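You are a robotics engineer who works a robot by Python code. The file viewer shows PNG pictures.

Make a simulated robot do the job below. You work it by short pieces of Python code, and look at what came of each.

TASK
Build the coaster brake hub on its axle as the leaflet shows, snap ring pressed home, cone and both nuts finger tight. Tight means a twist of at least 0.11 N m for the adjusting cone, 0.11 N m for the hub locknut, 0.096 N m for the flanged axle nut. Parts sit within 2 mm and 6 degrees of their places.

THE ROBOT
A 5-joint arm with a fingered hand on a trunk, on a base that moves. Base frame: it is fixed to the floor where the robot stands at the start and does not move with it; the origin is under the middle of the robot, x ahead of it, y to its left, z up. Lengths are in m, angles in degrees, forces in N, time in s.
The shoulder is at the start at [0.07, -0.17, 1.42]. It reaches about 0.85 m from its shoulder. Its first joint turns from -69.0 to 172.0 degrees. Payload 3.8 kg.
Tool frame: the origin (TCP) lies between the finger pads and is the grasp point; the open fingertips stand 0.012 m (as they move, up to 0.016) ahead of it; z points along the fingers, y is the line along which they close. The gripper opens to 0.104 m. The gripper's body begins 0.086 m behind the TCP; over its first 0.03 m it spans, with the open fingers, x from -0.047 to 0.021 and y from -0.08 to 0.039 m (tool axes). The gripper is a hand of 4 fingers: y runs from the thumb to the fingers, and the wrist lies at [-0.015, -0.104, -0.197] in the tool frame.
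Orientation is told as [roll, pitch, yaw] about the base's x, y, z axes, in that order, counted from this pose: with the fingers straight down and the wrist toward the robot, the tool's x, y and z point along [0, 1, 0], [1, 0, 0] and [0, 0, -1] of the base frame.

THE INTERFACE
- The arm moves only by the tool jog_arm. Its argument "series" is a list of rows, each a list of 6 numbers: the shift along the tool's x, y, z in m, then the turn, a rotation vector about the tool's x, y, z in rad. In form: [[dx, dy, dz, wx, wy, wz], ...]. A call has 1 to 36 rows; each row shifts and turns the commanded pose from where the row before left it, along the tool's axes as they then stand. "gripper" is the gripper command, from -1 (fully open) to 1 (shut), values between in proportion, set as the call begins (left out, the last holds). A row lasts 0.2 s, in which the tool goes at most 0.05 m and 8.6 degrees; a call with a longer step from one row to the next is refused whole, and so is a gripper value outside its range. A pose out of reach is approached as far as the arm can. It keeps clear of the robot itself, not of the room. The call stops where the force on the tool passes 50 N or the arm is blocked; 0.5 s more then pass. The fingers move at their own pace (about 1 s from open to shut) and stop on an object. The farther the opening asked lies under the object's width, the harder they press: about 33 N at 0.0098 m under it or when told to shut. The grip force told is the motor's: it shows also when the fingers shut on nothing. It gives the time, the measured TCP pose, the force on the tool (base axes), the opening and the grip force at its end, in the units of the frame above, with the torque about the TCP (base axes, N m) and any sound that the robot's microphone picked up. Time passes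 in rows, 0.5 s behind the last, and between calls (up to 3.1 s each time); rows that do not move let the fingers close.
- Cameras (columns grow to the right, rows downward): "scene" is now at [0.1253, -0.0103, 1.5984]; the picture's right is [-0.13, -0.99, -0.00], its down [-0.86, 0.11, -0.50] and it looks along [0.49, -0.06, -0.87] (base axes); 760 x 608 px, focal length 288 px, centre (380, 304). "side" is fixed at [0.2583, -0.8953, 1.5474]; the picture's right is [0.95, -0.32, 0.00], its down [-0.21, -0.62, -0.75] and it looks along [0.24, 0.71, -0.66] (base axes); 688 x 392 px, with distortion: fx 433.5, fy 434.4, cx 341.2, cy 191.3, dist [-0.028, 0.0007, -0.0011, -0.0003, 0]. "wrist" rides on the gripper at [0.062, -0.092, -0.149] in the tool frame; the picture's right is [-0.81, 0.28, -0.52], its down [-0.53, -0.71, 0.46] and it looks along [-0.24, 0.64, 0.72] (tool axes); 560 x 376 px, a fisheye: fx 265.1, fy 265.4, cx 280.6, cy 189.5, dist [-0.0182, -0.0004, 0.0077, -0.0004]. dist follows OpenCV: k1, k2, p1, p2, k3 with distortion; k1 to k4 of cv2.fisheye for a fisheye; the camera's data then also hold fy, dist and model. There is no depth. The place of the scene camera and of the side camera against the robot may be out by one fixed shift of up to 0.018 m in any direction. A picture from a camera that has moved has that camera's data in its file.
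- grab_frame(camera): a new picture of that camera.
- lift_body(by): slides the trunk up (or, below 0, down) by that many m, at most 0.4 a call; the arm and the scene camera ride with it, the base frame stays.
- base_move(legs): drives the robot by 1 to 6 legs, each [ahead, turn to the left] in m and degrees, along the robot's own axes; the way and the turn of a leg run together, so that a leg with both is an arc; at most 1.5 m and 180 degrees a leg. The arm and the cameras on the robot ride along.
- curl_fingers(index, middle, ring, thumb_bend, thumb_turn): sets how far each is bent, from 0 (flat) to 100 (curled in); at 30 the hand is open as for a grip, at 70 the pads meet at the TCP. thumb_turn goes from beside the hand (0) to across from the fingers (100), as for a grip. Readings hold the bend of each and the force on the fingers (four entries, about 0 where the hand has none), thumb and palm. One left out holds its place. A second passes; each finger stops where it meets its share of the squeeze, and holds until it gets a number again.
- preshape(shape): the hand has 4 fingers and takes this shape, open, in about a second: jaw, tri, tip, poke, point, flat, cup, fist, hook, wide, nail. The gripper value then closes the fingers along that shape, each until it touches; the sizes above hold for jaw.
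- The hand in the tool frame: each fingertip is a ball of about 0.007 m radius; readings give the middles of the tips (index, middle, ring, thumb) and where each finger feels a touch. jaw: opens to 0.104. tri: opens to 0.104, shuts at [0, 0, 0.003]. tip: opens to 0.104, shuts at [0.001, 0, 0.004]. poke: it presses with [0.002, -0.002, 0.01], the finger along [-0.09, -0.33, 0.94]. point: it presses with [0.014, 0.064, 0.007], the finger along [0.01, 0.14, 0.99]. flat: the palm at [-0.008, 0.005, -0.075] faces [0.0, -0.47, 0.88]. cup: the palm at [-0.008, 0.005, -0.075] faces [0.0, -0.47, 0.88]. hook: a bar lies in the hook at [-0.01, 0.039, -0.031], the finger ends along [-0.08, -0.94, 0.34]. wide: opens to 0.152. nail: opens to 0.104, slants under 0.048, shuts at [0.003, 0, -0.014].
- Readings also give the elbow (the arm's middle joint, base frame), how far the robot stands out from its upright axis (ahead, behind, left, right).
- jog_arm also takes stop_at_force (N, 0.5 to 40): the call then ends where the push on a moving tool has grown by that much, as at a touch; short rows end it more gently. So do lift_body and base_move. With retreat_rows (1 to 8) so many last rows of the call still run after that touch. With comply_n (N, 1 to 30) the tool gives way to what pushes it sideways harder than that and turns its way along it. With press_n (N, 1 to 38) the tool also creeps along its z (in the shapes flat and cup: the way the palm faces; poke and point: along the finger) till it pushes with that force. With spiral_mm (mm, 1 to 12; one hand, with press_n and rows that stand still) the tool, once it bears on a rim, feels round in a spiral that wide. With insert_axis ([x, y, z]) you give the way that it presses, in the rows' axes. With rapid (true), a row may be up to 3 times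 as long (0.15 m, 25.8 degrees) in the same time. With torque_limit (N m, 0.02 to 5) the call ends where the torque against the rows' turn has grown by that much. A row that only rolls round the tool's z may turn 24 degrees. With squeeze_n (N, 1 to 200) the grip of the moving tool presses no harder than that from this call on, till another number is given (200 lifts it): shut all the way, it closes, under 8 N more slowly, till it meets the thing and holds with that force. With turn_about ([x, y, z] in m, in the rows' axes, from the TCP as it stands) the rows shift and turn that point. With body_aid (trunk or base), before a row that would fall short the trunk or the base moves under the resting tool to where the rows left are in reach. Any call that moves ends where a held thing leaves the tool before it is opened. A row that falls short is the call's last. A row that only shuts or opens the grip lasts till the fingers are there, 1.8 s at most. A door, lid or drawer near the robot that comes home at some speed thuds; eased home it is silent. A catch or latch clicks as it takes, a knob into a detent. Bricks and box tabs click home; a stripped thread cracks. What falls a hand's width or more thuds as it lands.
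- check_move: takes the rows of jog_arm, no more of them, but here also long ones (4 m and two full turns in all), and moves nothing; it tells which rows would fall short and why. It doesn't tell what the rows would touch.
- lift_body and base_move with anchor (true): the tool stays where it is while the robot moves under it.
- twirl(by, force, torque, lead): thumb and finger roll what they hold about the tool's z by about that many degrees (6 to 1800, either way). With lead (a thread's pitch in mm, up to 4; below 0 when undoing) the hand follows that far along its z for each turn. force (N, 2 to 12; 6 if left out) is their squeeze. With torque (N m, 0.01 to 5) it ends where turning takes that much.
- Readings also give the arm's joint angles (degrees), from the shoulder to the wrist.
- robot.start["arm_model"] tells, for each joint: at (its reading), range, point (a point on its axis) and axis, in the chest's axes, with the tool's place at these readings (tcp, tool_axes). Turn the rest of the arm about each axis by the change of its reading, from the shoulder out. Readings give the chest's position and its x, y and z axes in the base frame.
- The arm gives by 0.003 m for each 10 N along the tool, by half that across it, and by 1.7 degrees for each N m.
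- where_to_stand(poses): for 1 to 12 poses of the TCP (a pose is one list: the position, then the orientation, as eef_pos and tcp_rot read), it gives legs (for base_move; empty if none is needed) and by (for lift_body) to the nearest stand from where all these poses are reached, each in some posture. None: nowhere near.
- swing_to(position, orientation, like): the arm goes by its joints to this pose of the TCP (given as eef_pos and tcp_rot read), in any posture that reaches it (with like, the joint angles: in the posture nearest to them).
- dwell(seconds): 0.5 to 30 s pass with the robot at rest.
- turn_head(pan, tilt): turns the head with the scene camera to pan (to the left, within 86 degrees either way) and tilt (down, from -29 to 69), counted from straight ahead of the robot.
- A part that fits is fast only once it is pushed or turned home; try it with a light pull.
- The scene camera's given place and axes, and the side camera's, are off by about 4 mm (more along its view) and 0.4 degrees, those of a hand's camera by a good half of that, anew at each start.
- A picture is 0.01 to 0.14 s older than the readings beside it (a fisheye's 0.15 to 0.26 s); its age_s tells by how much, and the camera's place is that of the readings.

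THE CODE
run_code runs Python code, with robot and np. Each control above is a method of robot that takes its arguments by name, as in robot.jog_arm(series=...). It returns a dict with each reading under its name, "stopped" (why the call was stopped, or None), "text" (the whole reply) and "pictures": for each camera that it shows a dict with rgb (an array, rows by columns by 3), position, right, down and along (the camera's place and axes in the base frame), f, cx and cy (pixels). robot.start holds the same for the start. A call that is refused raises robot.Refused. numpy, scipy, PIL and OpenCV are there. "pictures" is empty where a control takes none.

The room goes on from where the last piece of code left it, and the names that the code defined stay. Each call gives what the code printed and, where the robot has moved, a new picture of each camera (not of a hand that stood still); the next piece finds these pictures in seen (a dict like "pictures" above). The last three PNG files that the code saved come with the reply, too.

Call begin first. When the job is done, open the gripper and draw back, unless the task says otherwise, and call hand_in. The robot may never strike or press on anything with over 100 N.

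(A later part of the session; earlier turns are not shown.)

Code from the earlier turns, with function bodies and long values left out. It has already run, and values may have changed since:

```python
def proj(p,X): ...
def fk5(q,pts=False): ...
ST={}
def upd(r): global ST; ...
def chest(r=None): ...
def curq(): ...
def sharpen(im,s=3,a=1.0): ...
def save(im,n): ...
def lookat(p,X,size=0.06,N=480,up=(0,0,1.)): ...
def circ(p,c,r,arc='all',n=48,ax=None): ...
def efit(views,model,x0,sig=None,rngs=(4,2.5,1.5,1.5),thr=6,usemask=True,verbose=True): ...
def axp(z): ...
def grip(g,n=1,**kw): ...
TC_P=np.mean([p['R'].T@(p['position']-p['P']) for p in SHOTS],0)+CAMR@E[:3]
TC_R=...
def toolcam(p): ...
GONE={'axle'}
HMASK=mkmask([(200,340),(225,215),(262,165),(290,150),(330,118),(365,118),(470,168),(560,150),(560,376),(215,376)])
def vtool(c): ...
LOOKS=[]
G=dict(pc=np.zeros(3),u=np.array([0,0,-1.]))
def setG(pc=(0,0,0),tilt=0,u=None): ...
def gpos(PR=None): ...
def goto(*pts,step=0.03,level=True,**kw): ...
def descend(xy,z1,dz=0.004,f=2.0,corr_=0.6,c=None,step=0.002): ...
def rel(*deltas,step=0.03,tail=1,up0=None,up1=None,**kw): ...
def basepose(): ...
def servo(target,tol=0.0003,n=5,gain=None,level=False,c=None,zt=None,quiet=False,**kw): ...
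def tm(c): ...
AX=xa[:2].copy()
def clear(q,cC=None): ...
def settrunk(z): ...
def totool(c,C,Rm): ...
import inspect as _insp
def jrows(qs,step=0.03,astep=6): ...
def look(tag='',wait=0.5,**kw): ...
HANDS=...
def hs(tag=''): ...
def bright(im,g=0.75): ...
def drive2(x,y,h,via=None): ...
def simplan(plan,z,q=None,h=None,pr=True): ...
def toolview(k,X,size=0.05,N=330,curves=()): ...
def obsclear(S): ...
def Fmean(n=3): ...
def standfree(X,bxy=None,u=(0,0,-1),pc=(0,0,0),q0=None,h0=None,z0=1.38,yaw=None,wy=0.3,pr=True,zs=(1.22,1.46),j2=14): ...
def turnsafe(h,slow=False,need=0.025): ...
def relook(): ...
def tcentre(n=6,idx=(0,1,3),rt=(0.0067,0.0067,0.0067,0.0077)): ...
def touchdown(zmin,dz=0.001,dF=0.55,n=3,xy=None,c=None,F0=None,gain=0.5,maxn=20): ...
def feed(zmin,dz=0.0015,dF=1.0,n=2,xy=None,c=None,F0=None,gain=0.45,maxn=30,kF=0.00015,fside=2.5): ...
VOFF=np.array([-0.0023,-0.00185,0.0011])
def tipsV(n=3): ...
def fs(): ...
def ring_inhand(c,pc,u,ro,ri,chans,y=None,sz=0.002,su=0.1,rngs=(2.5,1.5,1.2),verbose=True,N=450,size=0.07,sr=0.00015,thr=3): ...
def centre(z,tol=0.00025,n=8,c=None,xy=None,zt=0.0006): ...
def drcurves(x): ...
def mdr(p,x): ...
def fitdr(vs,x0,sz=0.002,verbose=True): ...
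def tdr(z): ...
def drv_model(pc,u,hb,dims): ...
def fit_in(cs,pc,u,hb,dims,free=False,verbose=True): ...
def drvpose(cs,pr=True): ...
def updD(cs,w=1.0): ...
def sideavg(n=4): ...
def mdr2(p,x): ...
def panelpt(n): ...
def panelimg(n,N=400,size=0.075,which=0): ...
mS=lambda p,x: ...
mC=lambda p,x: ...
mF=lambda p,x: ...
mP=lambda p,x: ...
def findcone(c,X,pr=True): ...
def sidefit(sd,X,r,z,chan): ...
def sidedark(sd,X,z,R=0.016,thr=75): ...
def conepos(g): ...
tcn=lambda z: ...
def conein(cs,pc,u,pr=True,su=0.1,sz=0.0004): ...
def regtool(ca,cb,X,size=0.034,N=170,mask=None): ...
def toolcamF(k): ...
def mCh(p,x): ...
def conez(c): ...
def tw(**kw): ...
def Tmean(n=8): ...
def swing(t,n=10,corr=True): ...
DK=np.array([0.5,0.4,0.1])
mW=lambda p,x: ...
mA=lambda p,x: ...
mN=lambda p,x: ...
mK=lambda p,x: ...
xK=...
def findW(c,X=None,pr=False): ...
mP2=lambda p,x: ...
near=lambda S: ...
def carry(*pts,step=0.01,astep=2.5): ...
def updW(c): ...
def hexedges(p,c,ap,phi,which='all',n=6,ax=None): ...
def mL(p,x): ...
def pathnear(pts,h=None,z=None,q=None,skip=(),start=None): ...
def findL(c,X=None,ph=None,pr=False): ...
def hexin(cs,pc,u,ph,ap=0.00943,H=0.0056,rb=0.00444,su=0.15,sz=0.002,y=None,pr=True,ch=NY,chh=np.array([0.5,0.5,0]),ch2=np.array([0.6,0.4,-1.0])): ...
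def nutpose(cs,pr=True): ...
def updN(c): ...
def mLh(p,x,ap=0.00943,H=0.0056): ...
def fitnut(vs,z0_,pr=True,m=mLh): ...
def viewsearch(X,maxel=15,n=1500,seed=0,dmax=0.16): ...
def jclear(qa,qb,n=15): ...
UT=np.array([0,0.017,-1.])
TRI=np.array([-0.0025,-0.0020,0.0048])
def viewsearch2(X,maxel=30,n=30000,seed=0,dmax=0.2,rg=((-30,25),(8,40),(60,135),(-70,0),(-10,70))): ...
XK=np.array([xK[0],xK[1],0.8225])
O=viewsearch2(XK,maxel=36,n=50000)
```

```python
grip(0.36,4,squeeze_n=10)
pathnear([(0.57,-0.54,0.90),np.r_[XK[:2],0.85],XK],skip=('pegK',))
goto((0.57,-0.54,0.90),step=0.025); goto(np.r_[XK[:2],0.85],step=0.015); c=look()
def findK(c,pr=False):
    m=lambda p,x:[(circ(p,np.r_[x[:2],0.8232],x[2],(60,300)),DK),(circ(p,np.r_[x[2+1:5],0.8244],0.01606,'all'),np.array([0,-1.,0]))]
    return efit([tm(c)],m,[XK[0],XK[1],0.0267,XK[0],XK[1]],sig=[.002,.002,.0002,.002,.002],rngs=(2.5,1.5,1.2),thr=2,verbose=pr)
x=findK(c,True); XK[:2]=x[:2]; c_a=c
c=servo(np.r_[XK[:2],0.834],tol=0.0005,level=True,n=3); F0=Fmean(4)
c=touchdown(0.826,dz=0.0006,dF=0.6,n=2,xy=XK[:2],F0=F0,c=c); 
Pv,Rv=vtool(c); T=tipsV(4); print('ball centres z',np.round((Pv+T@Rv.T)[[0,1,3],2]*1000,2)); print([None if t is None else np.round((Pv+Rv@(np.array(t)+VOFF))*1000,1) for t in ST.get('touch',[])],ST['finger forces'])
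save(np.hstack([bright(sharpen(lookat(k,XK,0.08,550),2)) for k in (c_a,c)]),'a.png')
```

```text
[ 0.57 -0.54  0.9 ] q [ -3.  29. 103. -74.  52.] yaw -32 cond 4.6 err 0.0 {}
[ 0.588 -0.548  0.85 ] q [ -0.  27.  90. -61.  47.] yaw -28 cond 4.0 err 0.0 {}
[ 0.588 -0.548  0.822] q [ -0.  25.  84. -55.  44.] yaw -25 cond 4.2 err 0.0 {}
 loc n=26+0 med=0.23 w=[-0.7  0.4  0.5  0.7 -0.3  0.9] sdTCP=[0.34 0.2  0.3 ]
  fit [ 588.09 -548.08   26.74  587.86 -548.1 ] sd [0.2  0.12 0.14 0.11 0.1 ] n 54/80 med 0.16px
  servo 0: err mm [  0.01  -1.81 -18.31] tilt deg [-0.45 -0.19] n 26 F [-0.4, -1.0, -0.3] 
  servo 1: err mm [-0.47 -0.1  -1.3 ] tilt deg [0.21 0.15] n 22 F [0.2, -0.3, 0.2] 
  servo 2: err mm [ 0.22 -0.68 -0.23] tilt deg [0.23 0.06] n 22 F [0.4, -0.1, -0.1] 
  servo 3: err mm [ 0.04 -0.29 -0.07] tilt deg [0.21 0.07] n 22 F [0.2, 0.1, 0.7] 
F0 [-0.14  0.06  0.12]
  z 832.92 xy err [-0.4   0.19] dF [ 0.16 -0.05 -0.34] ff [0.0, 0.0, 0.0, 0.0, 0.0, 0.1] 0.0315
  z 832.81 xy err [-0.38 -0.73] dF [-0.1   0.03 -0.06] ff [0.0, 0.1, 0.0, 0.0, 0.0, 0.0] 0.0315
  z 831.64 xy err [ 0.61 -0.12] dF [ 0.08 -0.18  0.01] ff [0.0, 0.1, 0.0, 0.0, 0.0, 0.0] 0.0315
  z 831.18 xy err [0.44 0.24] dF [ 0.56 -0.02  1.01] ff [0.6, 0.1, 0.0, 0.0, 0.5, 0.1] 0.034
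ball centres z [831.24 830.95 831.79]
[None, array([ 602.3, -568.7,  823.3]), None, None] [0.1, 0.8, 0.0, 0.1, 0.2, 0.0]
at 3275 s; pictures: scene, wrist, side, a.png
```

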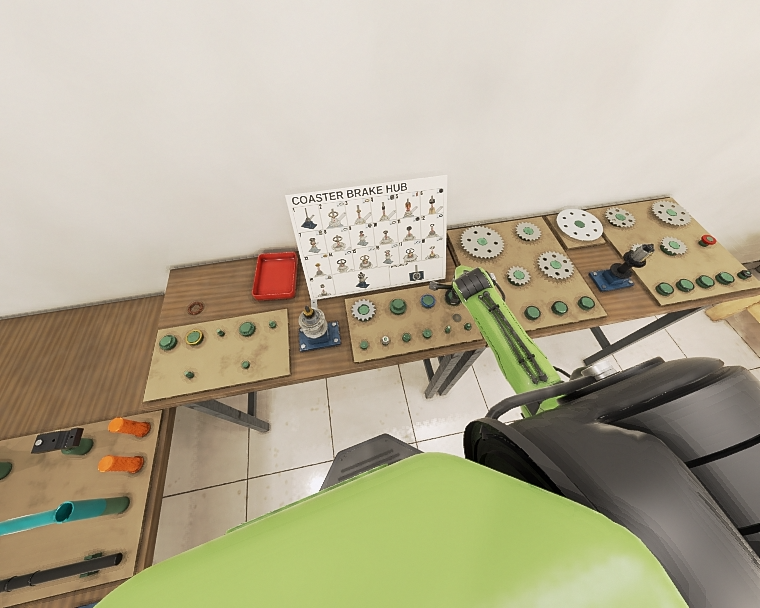

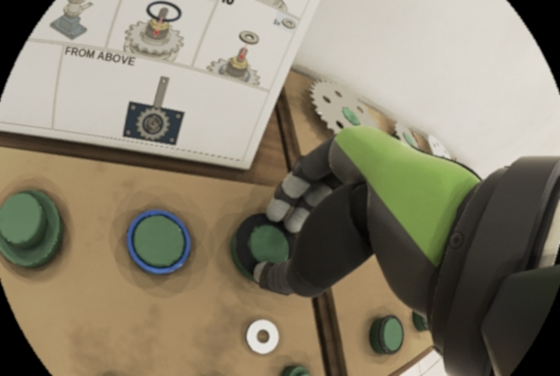

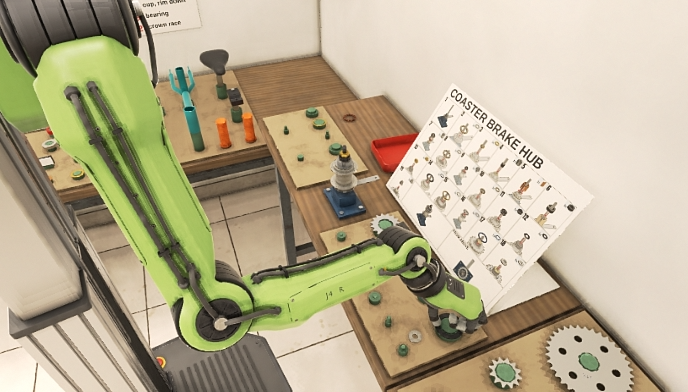

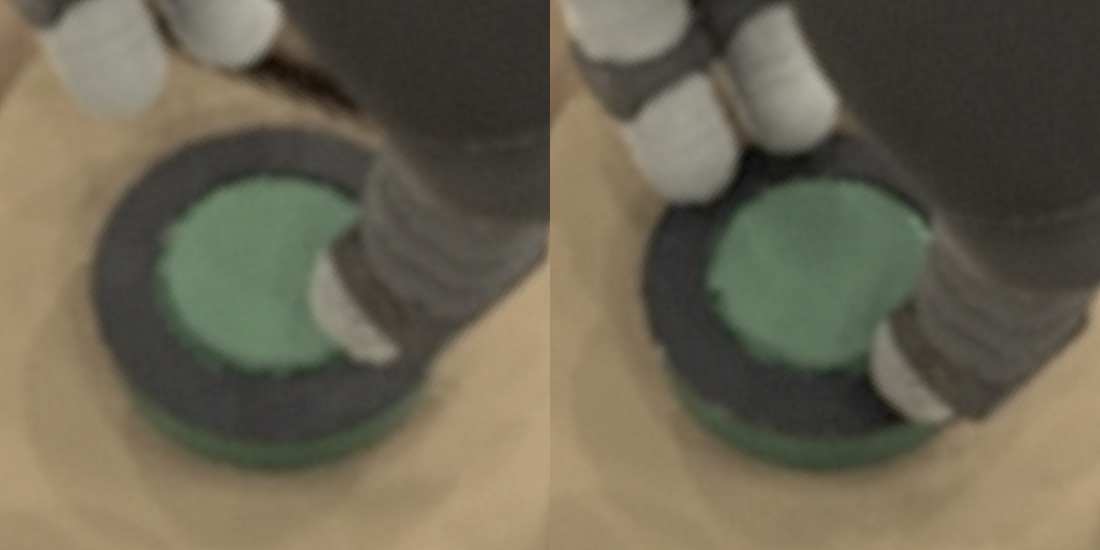

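```python
rel((0,0,0.003),step=0.001); grip(-0.2,5)
rel((0,0,-0.011),step=0.002,stop_at_force=2,soft=True)
c=centre(0.8222,xy=XK[:2],n=8,tol=0.0005,zt=0.0002); grip(-0.04,3); T=tipsV(4); Pv,Rv=vtool(c); print('ball z',np.round((Pv+T@Rv.T)[[0,1,3],2]*1000,2)); F0=Fmean(3); c_open=c
grip(0.5,8,squeeze_n=8); hs(); print(Fmean(3)-F0); tcentre(8); c_pick=look(verbose=False); print(gpos(vtool(c_pick))[0]*1000,ST['touch'])
save(np.hstack([bright(sharpen(lookat(k,XK,0.09,550),2)) for k in (c_open,c_pick)]),'a.png')
```

```text
centred in 8 err [0.19 0.09 0.54] tilt [0.2  0.08] F [-0.1, 0.6, 0.4] ff 0.0 0.0
ball z [821.93 821.78 821.16]
 open 0.0464 ff 4.0 8.2 touch [[9.1, 26.7, 4.1], [-0.2, -26.7, 3.3]] q [  0.  25.  83. -55.  44.]
[-0.2967 -0.0567  0.2133]
  touch centre (visual frame), r [-0.16 -1.89  4.63 26.95] tips [-0.46 -2.07  4.27 31.95] ff [4.2, 4.0, 0.1, 0.0, 8.3, 0.1]
[ 588.2773 -548.5047  821.569 ] [[0.0082, 0.0248, 0.0049], [-0.0086, 0.025, 0.0047], None, [-0.0007, -0.0277, 0.0031]]
at 3301 s; pictures: scene, wrist, side, a.png
```

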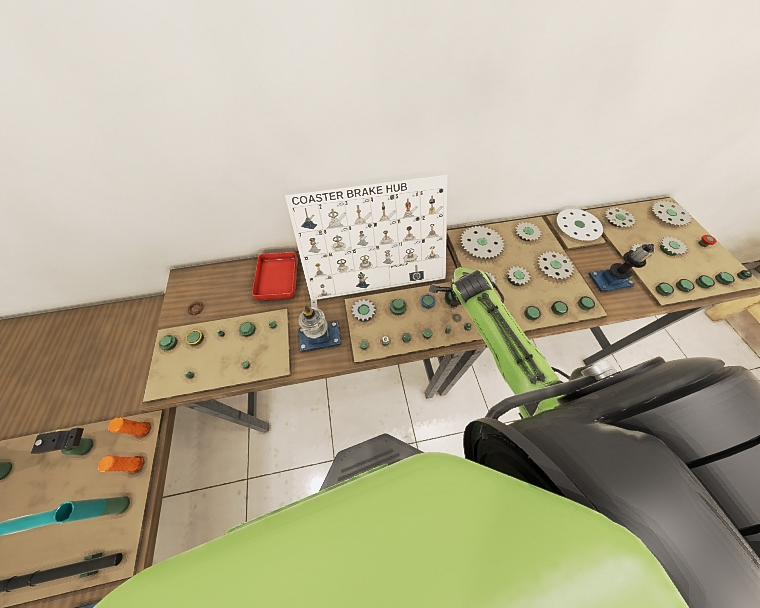

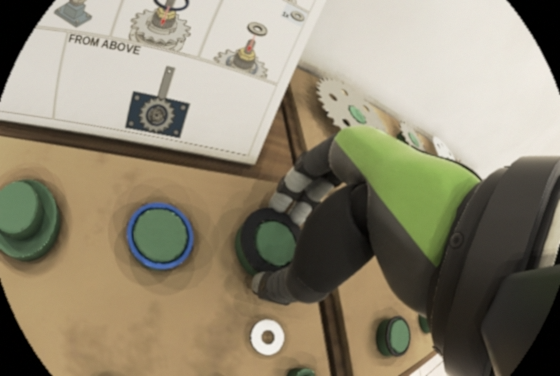

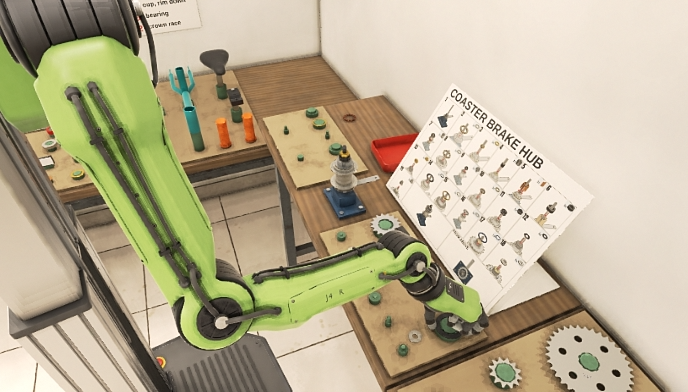

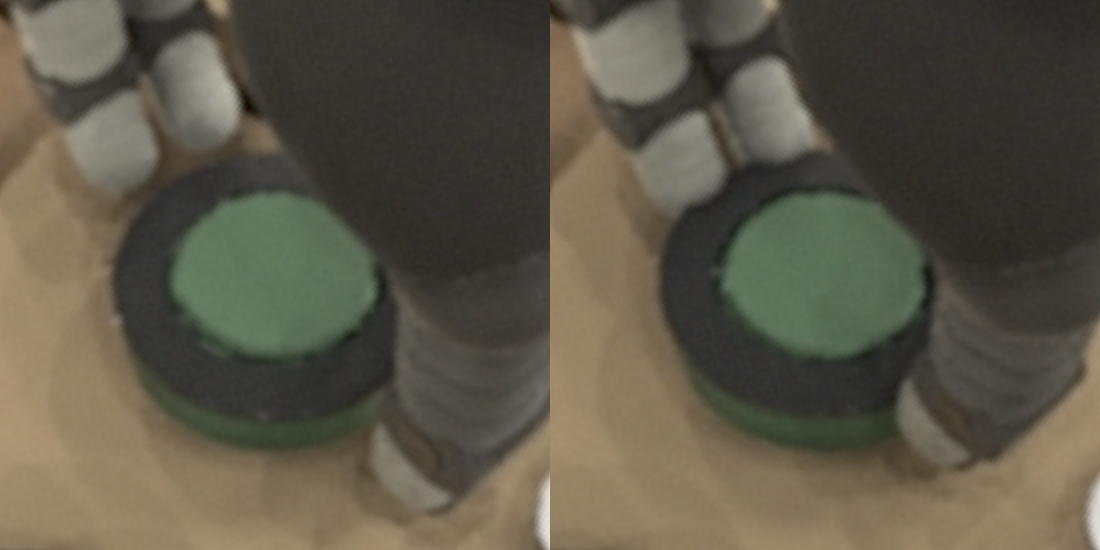

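```python
x=findK(c_pick,True); Ct,Rt=totool(c_pick,np.r_[x[:2],0.8224],np.eye(3)); u0=Rt[:,2]; print(Ct*1000,u0); ims=[toolview(c_pick,TRI,0.08,400)]
def tz(n=4):
    A=[]
    for i in range(n):
        r=upd(robot.dwell(seconds=0.5)); t=r.get('touch') or [None]*4; A.append([t[j][2] if t[j] is not None else np.nan for j in (0,1,3)])
    return np.round(np.nanmean(A,0)*1000,1)
print(tz())
for d in (0.0015,0.002,0.004):
    r=rel((0,0,d),step=0.001,soft=True); F=Fmean(2)-F0; c=look(wait=0,verbose=False); print(np.round(gpos(vtool(c))[0]*1000,1),np.round(F,2),ST['finger forces'],ST['opening'],tz()); ims.append(toolview(c,TRI,0.08,400))
    if r['stopped'] or ST['opening']<0.04: break
save(np.hstack(ims),'a.png')
```

```text
fit [ 588.68 -548.12   26.69  587.86 -547.91] sd [0.26 0.23 0.19 0.07 0.09] n 50/80 med 0.20px
[-1.987  -1.7862  3.9699] [-0.0031  0.0148 -0.9998]
[4.3 3.9 3.1]
[ 588.4 -548.6  823.9] [-0.1   0.05 -0.34] [4.4, 3.6, 0.0, 0.0, 8.1, 0.1] 0.0462 [3.7 4.  3.1]
[ 587.8 -548.5  825.2] [-0.05  0.17 -0.2 ] [4.4, 3.4, 0.0, 0.1, 7.7, 0.1] 0.0467 [4.1 4.  3. ]
[ 587.9 -547.6  830.3] [-0.17 -0.2  -0.1 ] [4.4, 3.6, 0.0, 0.0, 7.7, 0.1] 0.0467 [4.2 3.7 3.1]
at 3315 s; pictures: scene, wrist, side, a.png
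```

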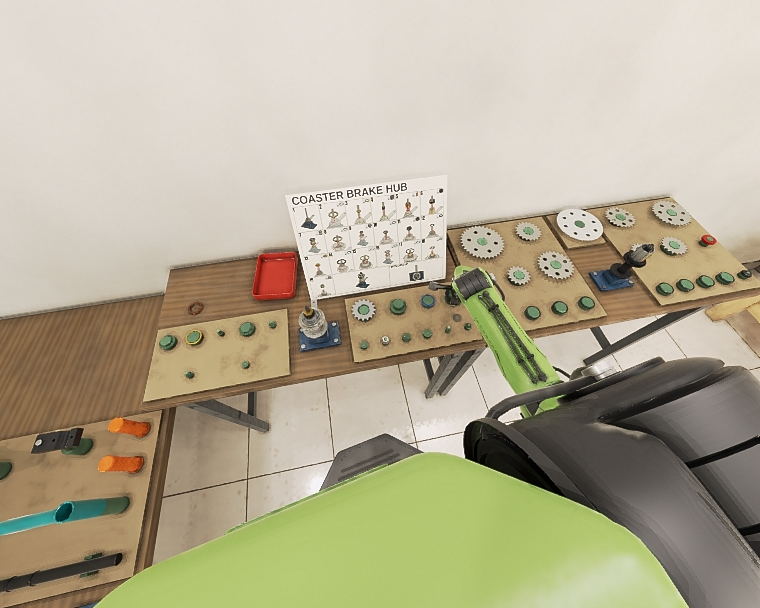

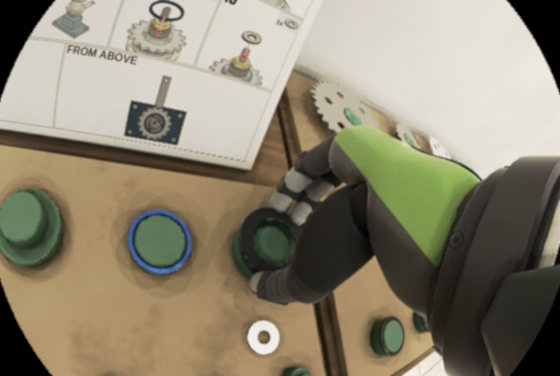

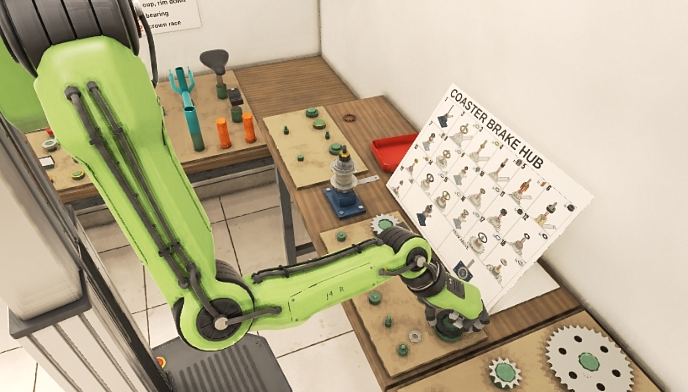

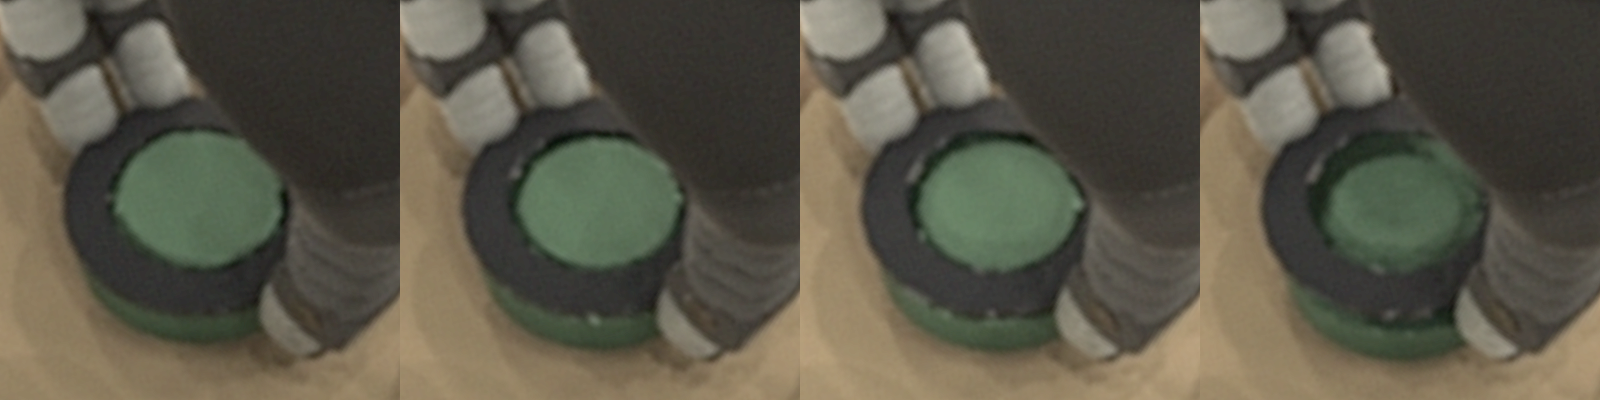

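```python
GONE.add('cap'); setG(Ct,u=u0)
carry((0.585,-0.545,0.85),(0.52,-0.52,0.90),step=0.008); c=look(verbose=False); print(tz())
pa,ua,ima=ring_inhand(c,Ct-[0,0,0.0003],u0,0.0267,0.0175,(DK,-DK),sz=0.0003,su=0.03,size=0.08,sr=0.0003); tcentre(8)
q_,h_,z_=standfree(axp(0.94),pc=G['pc'],u=G['u'],z0=1.38)
print(simplan([(None,(0.54,-0.48,0.995)),(42,axp(0.995)),(None,axp(0.925))],chest()[0][2]))
save(ima,'a.png')
```

```text
[3.9 3.7 2.8]
  ring pc [-1.59 -1.94  3.64] u [-0.014  0.016 -1.   ] dr [0.19 0.01]
  touch centre (visual frame), r [-0.73 -2.1   4.79 26.96] tips [-0.4  -2.07  4.37 31.94] ff [4.9, 3.1, 0.1, 0.0, 8.0, 0.0]
[ 0.523 -0.148  0.94 ] cost 1.4 q [-11.  14. 114. -67.  22.] h 43.5 z 1.437 yaw 28.3 cond 3.3 {'axle': 0.008}
None [ 0.521 -0.52   0.898] -> (0.54, -0.48, 0.995) [ -1.  26. 124. -95.  46.] yaw -27 cond,e [4.01 0.  ] clear 0.07
42 [ 0.583 -0.204  0.995] -> [ 0.5226 -0.1475  0.995 ] [ -3.  14. 130. -92.  23.] yaw 24 cond,e [3.84 0.  ] clear 0.037
None [ 0.523 -0.148  0.995] -> [ 0.5226 -0.1475  0.925 ] [ -8.  13. 120. -76.  21.] yaw 27 cond,e [3.661 0.   ] clear -0.001
[np.float64(4.009891707307757), np.float64(9.997745276103352e-09), np.float64(-0.0013819107441597756)]
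at 3325 s; pictures: scene, wrist, side, a.png
```

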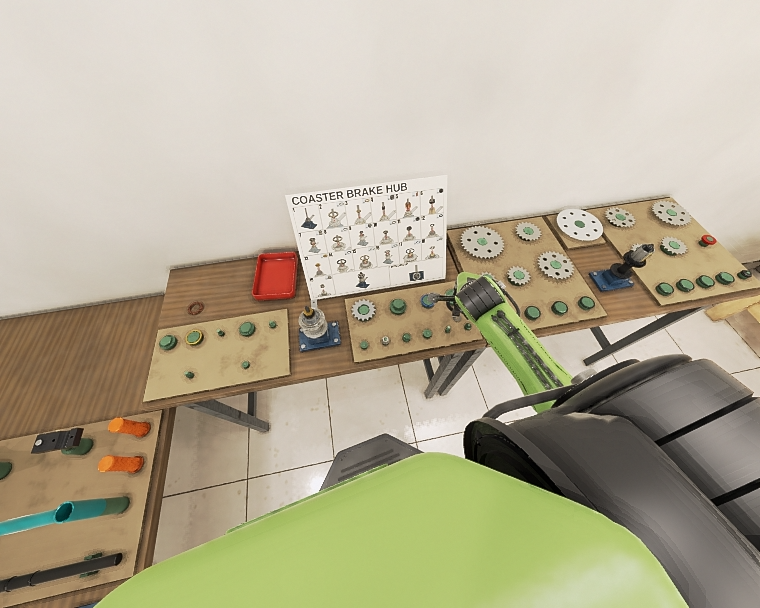

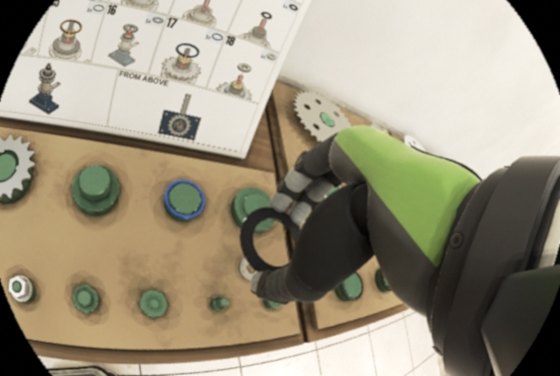

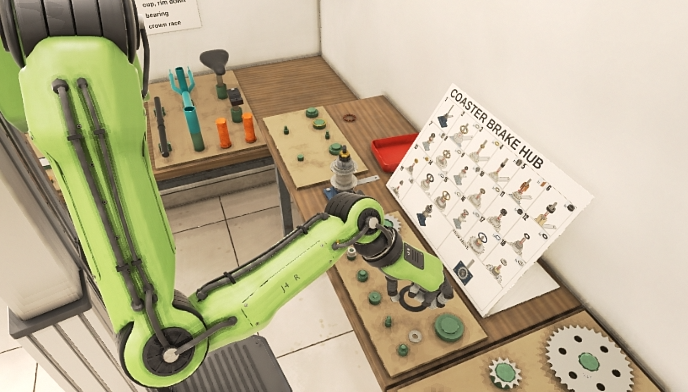

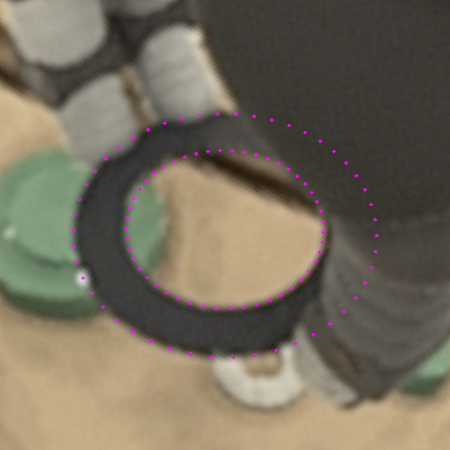

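```python
setG((-0.00155,-0.002,0.0036),u=(-0.008,0.016,-1))
carry((0.54,-0.48,0.995),step=0.01); turnsafe(42,slow=True); c=relook(); print(tz(),ST['opening'])
carry(axp(0.99),step=0.01); c=servo(axp(0.975),tol=0.0006,level=True,n=2); F0=Fmean(3)
c=descend(AX,0.941,dz=0.009,f=2,c=c); c=centre(0.939,n=6,tol=0.0003,c=c); print(tz())
pb,ub,imb=ring_inhand(c,G['pc'],G['u'],0.0267,0.0175,(DK,-DK),sz=0.0002,su=0.02,size=0.08,sr=0.0002,N=600)
save(np.hstack([imb,bright(sharpen(lookat(c,axp(0.937),0.08,600),2))]),'a.png')
```

```text
turn clear 0.06
 loc n=61+0 med=0.53 w=[ 0.  -0.2 -0.5  0.3  1.3  0.2] sdTCP=[0.23 0.13 0.13]
[3.8 3.8 3.2] 0.0462
  servo 0: err mm [ -0.01  -1.55 -16.46] tilt deg [-0.04 -0.29] n 34 F [-0.1, -0.3, 0.5] 
  servo 1: err mm [-0.05 -1.01 -0.15] tilt deg [-0.   -0.29] n 35 F [0.4, -0.4, -0.2] 
  servo 2: err mm [-0.1  -0.96 -0.22] tilt deg [ 0.01 -0.29] n 35 F [1.0, -0.1, 0.0] 
  z 965.2 xy err [1.02 0.42] F [-0.4, -0.4, 0.5] ff [4.9, 3.0, 0.0, 0.0, 7.7, 0.1] open 0.0466
  z 957.2 xy err [ 0.92 -0.5 ] F [0.0, -1.2, 0.0] ff [4.7, 2.9, 0.0, 0.1, 7.4, 0.1] open 0.0467
  z 948.4 xy err [0.3  0.15] F [-0.5, -0.2, 0.2] ff [4.6, 2.8, 0.0, 0.0, 7.5, 0.0] open 0.0466
  z 941.1 xy err [0.44 0.96] F [0.0, 0.3, 0.4] ff [4.7, 3.4, 0.1, 0.0, 8.1, 0.0] open 0.0467
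  centred in 6 err [-0.63  0.    0.11] tilt [ 0.13 -0.24] F [0.1, -0.1, -0.1] ff 4.7 7.4
[3.9 4.2 2.8]
  ring pc [-1.2  -1.9   3.61] u [-0.018  0.005 -1.   ] dr [-0.03 -0.07]
at 3358 s; pictures: scene, wrist, side, a.png
```

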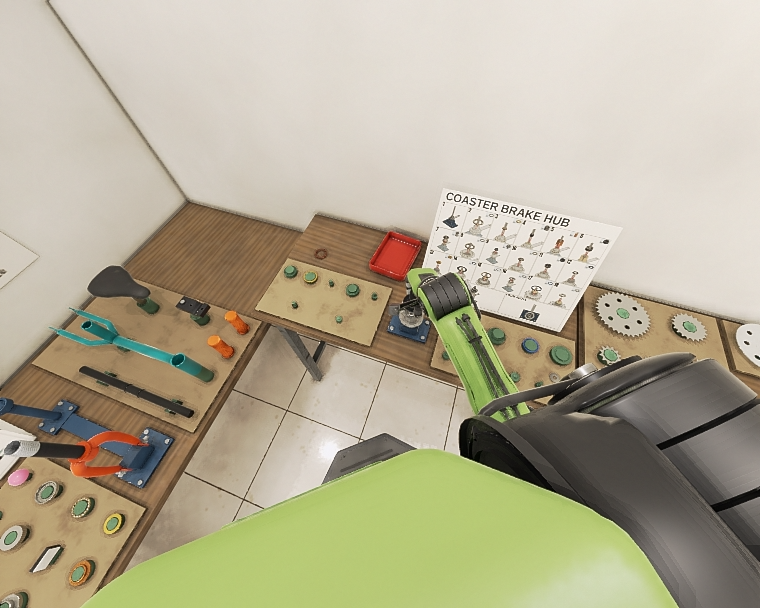

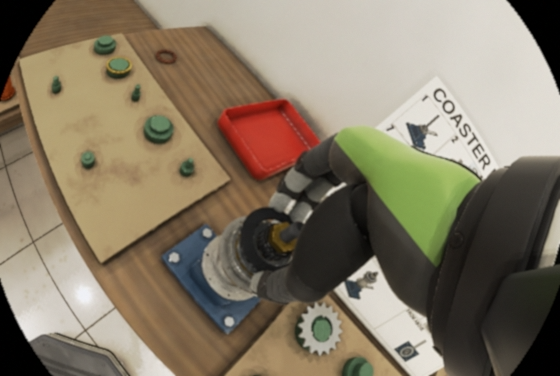

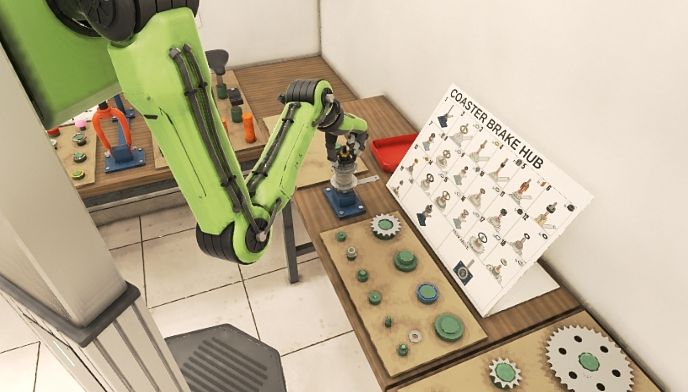

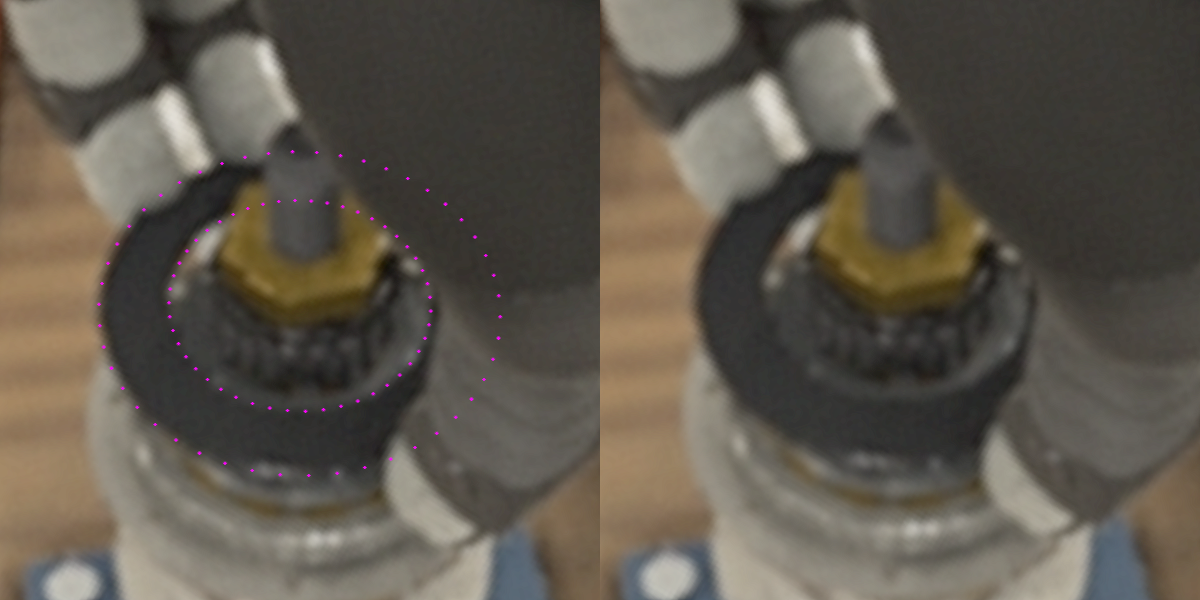

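```python
setG((-0.00135,-0.00195,0.0036),u=(-0.012,0.012,-1))
c=centre(0.9372,n=6,tol=0.0003,c=c)
c=touchdown(0.9315,dz=0.0008,dF=0.7,n=2,F0=F0,c=c,gain=0.45); print(tz())
pb,ub,imb=ring_inhand(c,G['pc'],G['u'],0.0267,0.0175,(DK,-DK),sz=0.0005,su=0.05,size=0.08,sr=0.0002,N=600)
save(np.hstack([imb,bright(sharpen(lookat(c,axp(0.935),0.08,600),2))]),'a.png')
```

```text
centred in 6 err [ 0.04  0.27 -0.34] tilt [-0.01 -0.49] F [-0.2, 0.2, -0.2] ff 4.3 7.4
F0 [-0.01 -0.05 -0.28]
  z 935.92 xy err [-0.07  0.46] dF [ 0.08  0.13 -0.14] ff [4.5, 3.1, 0.0, 0.1, 7.4, 0.0] 0.0464
  z 935.96 xy err [-0.15  0.4 ] dF [ 0.04  0.03 -0.08] ff [4.5, 3.0, 0.0, 0.0, 7.5, 0.0] 0.0464
  z 934.82 xy err [ 0.12 -0.21] dF [ 0.18 -0.37  0.13] ff [4.5, 3.1, 0.1, 0.0, 7.4, 0.1] 0.0464
  z 933.71 xy err [ 0.06 -0.  ] dF [ 0.12 -0.12  0.26] ff [4.5, 3.0, 0.0, 0.1, 7.4, 0.0] 0.0464
  z 933.56 xy err [-0.16  0.2 ] dF [-0.24 -0.1   0.01] ff [4.4, 3.2, 0.1, 0.1, 7.5, 0.0] 0.0464
  z 932.17 xy err [-0.4   0.36] dF [ 0.21 -0.26  0.07] ff [4.4, 3.1, 0.1, 0.0, 7.4, 0.0] 0.0464
  z 931.88 xy err [-0.06 -0.18] dF [ 0.3  -0.29  0.1 ] ff [4.3, 3.2, 0.1, 0.0, 7.3, 0.0] 0.0464
  z 931.34 xy err [0.12 0.1 ] dF [-0.17  0.08  0.19] ff [4.4, 3.2, 0.0, 0.0, 7.5, 0.0] 0.0464
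[4.  3.7 3.1]
  ring pc [-1.78 -1.2   3.57] u [-0.006  0.032 -0.999] dr [ 0.   -0.02]
at 3379 s; pictures: scene, wrist, side, a.png
```

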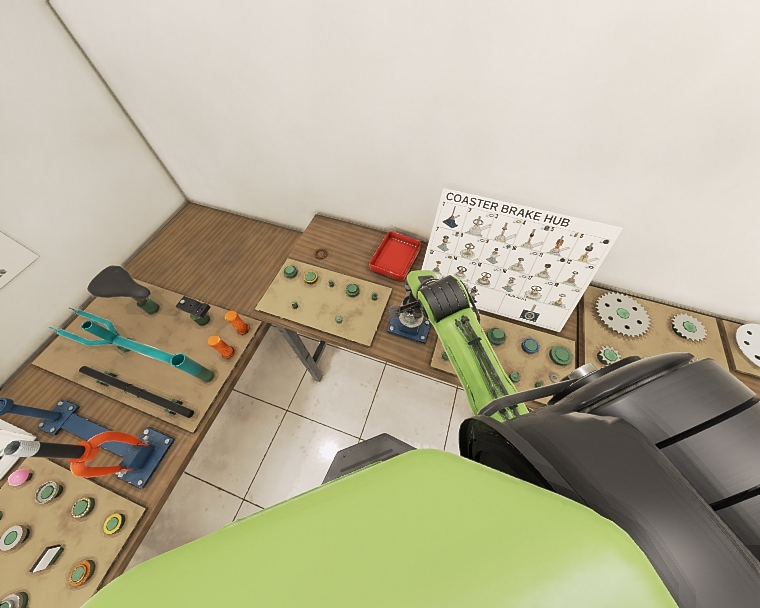

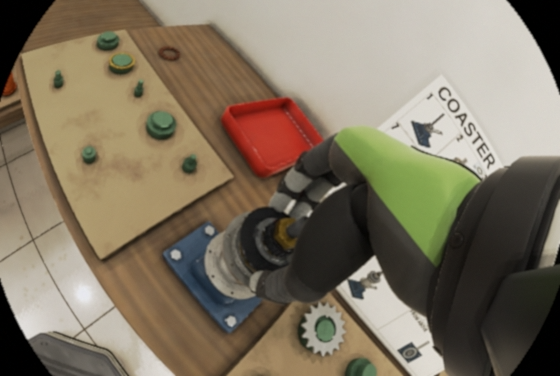

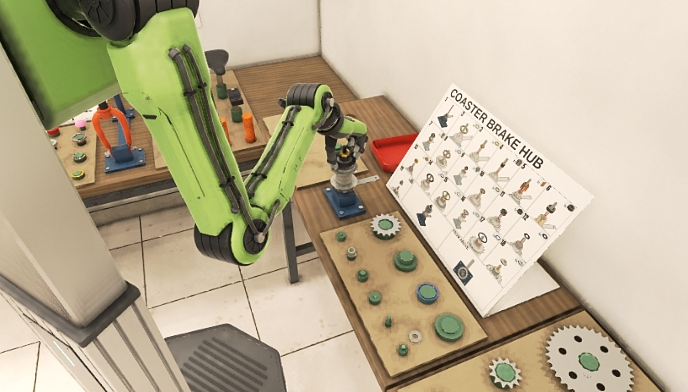

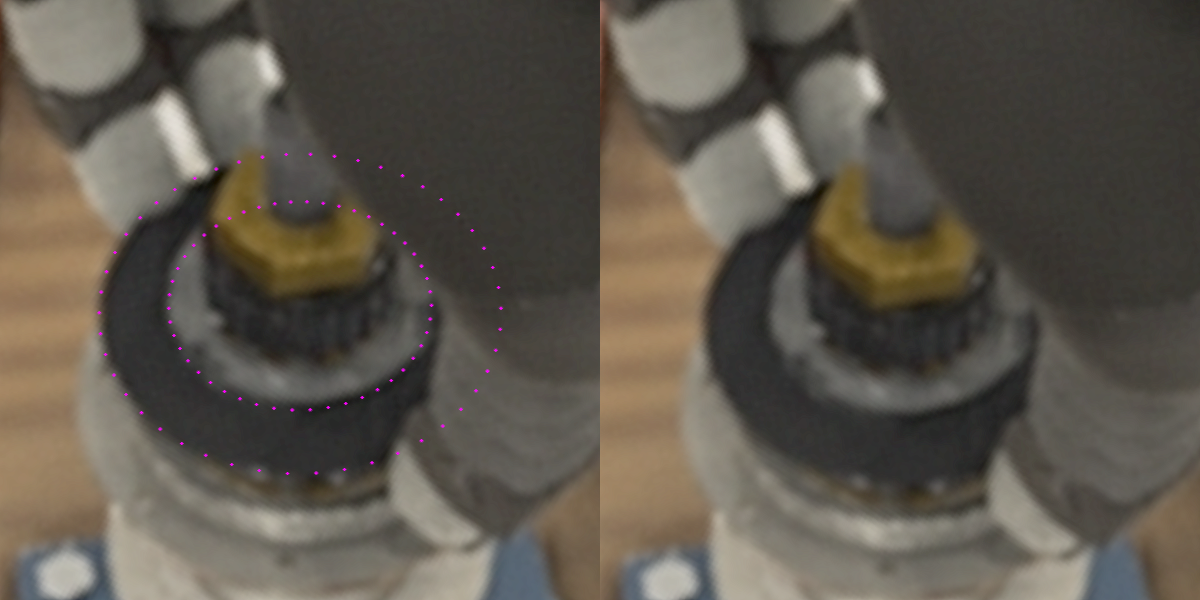

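```python
c=feed(0.9243,dz=0.0012,dF=1.0,F0=F0)
print(gpos(vtool(c)))
```

```text
z 930.02 off axis [-0.12 -0.12] dF [-0.38 -0.09  0.13] ff 4.6 7.8 0.0467
  z 928.46 off axis [-0.47 -0.65] dF [0.59 0.22 0.01] ff 4.6 7.7 0.0467
  z 927.04 off axis [-0.19  0.02] dF [-0.35  0.17  0.36] ff 4.4 7.8 0.0468
  z 925.41 off axis [-0.13  0.37] dF [-0.08 -0.06  0.29] ff 4.4 7.7 0.0468
  z 924.39 off axis [0.03 0.12] dF [0.13 0.26 0.14] ff 4.4 7.8 0.0468
(array([ 0.5227, -0.1474,  0.9244]), array([-0.0004, -0.0106,  0.9999]))
at 3388 s; pictures: scene, wrist, side
```

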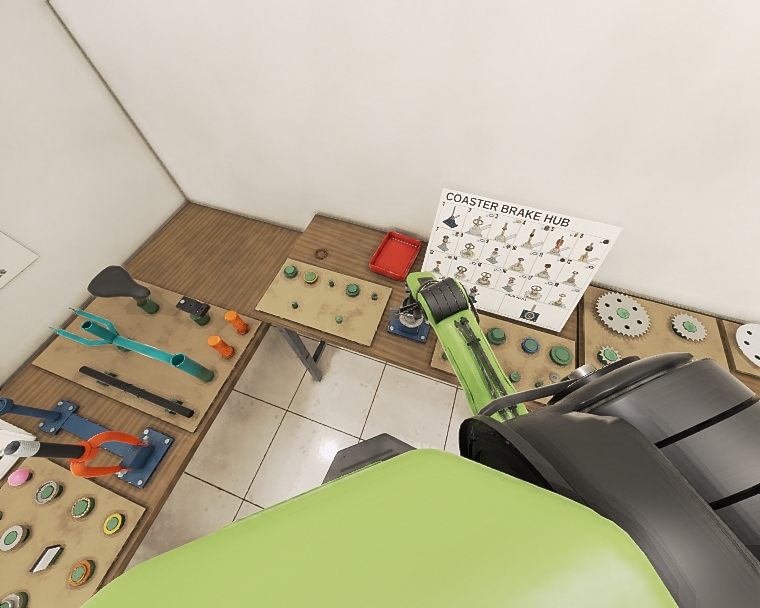

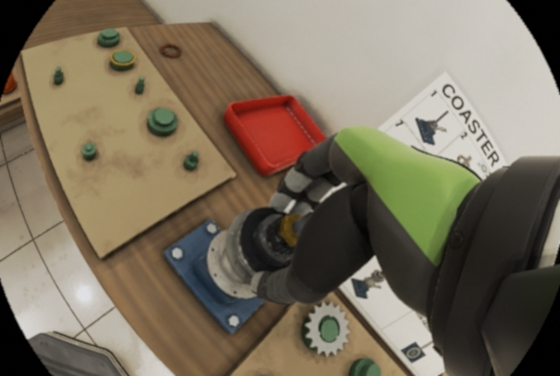

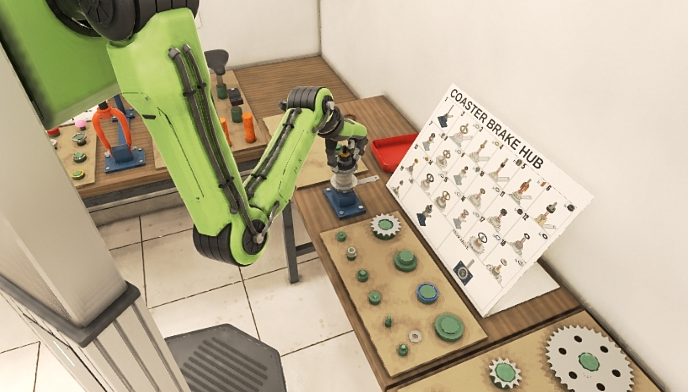

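```python
c=feed(0.9218,dz=0.0007,dF=0.9,F0=F0,n=3)
print(gpos(vtool(c)))
```

```text
z 924.43 off axis [0.12 0.12] dF [ 0.14 -0.07  0.1 ] ff 4.3 7.8 0.0458
  z 923.44 off axis [0.15 0.13] dF [-0.02 -0.05  0.94] ff 3.9 7.6 0.0462
(array([ 0.5228, -0.1474,  0.9234]), array([-0.0004, -0.0104,  0.9999]))
at 3393 s; pictures: scene, wrist, side
```

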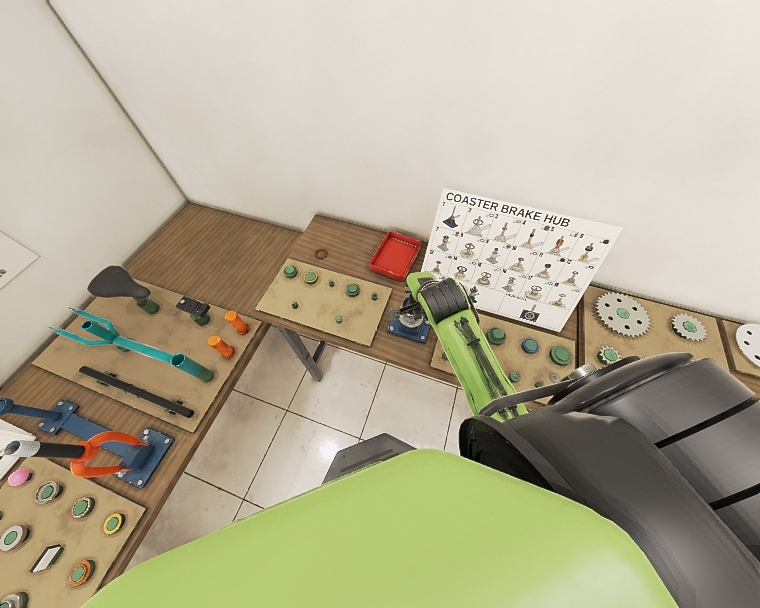

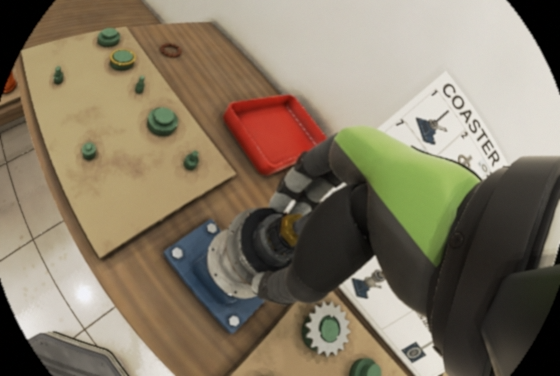

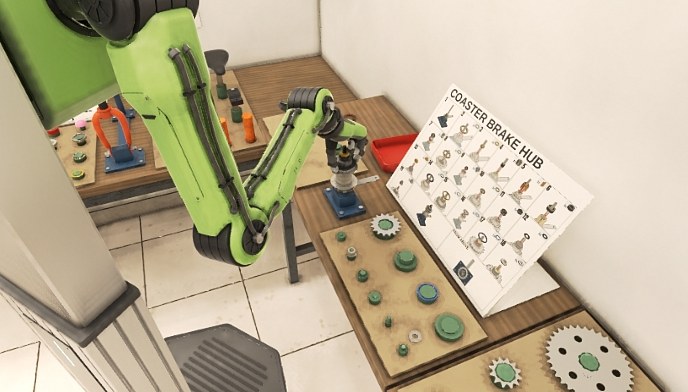

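```python
grip(0.1,3); print(ST['opening'],ST['ft_force'],ST['finger forces'])
grip(-0.2,4); print(ST['opening'],ST['ft_force'],ST['finger forces'])
c1=look()
rel((0,0,0.012),step=0.003,stop_at_force=3); c2=look()
rel((0,0,0.02),step=0.005,stop_at_force=3); c3=look()
print(gpos(vtool(c3)))
save(np.hstack([sharpen(bright(lookat(c,axp(0.925),0.09,420)),3) for c in (c1,c2,c3)]),'a.png') if False else None
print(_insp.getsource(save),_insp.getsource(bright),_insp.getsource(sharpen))
```

```text
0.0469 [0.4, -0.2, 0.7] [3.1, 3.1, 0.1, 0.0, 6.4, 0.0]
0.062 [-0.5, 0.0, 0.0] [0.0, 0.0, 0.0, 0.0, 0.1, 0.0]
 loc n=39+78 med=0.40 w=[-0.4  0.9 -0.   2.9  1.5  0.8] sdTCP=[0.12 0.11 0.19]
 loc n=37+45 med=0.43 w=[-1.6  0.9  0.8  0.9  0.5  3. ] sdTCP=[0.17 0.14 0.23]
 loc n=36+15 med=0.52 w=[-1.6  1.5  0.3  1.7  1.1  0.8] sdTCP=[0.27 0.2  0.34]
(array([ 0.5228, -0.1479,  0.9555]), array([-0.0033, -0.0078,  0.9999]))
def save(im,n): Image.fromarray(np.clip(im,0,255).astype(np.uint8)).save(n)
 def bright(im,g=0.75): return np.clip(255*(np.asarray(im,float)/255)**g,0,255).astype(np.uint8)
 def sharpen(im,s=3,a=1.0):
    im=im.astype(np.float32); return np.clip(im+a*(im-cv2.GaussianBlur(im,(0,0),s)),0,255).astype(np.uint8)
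at 3399 s; pictures: scene, wrist, side
```

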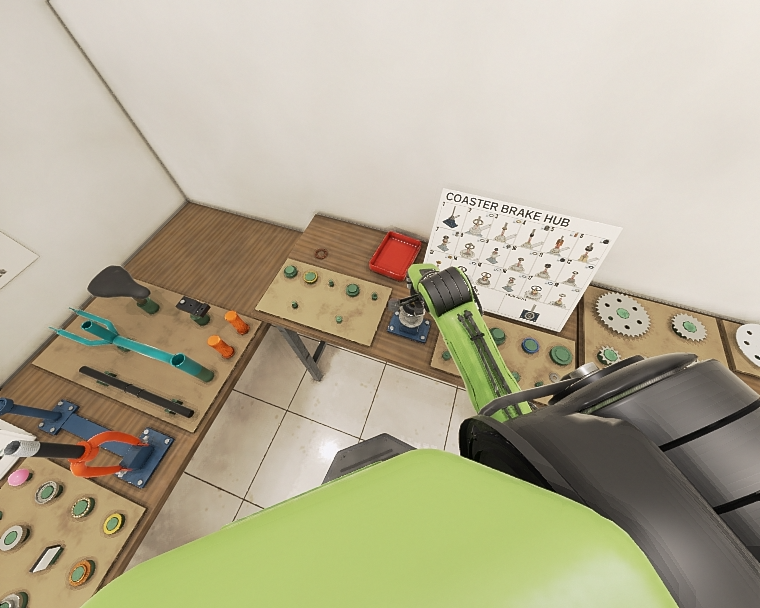

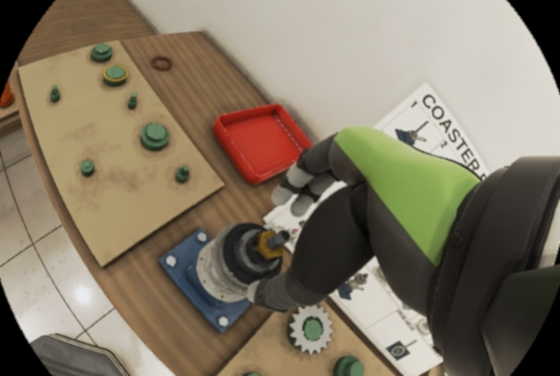

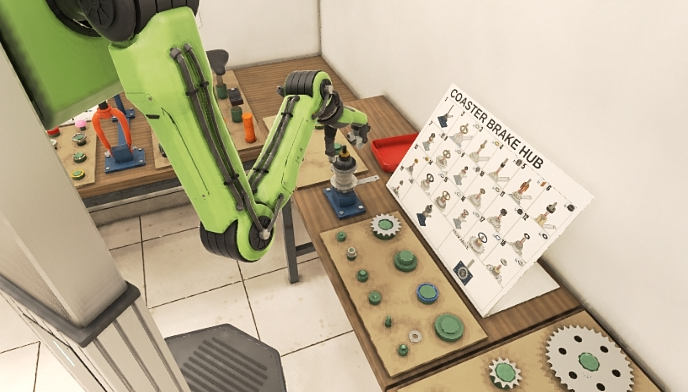

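```python
rel((0,0,0.04),step=0.01,stop_at_force=3); c4=look()
save(np.hstack([sharpen(bright(lookat(c,axp(0.925),0.09,400),0.6),3) for c in (c1,c2,c3,c4)]),'a.png')
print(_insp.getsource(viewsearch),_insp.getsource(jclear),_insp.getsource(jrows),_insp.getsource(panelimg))
print(curq(),basepose(),chest()[0])
```

```text
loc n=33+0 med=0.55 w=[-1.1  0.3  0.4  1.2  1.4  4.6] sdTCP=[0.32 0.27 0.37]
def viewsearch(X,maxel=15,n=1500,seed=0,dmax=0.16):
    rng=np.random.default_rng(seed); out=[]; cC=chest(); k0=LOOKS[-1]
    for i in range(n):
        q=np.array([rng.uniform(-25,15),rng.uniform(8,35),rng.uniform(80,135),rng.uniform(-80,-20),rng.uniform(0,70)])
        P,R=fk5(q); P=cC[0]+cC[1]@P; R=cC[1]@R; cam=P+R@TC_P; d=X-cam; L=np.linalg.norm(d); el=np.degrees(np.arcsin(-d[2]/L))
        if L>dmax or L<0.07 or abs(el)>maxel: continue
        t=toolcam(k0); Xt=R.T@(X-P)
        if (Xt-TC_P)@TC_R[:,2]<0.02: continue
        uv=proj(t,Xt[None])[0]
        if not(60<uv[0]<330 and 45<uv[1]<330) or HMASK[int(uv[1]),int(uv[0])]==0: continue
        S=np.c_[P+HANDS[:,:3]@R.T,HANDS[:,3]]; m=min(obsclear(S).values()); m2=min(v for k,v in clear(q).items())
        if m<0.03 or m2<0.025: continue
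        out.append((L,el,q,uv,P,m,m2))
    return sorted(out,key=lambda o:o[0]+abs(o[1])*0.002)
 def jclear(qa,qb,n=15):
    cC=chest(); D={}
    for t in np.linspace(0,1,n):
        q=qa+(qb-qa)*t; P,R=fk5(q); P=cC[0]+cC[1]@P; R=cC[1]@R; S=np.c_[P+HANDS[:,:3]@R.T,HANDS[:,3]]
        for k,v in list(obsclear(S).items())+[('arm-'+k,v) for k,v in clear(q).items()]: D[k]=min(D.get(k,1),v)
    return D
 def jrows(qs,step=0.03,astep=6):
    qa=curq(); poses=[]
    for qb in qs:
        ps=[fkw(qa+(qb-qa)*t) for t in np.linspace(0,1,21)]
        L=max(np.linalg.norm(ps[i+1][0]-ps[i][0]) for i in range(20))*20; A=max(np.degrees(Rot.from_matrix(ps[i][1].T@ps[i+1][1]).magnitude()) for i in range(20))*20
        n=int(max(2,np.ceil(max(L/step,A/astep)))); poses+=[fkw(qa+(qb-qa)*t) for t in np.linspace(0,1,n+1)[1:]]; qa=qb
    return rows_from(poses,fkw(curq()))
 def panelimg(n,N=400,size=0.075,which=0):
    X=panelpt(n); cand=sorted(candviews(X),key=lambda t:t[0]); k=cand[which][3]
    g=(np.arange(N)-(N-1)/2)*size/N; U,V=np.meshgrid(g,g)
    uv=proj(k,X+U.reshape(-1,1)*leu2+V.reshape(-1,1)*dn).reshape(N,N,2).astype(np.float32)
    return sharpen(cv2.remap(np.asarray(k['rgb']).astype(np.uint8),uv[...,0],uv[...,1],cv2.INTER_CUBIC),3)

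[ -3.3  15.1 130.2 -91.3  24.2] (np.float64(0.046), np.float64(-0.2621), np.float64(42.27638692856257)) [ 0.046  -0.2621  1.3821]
at 3402 s; pictures: scene, wrist, side, a.png
```

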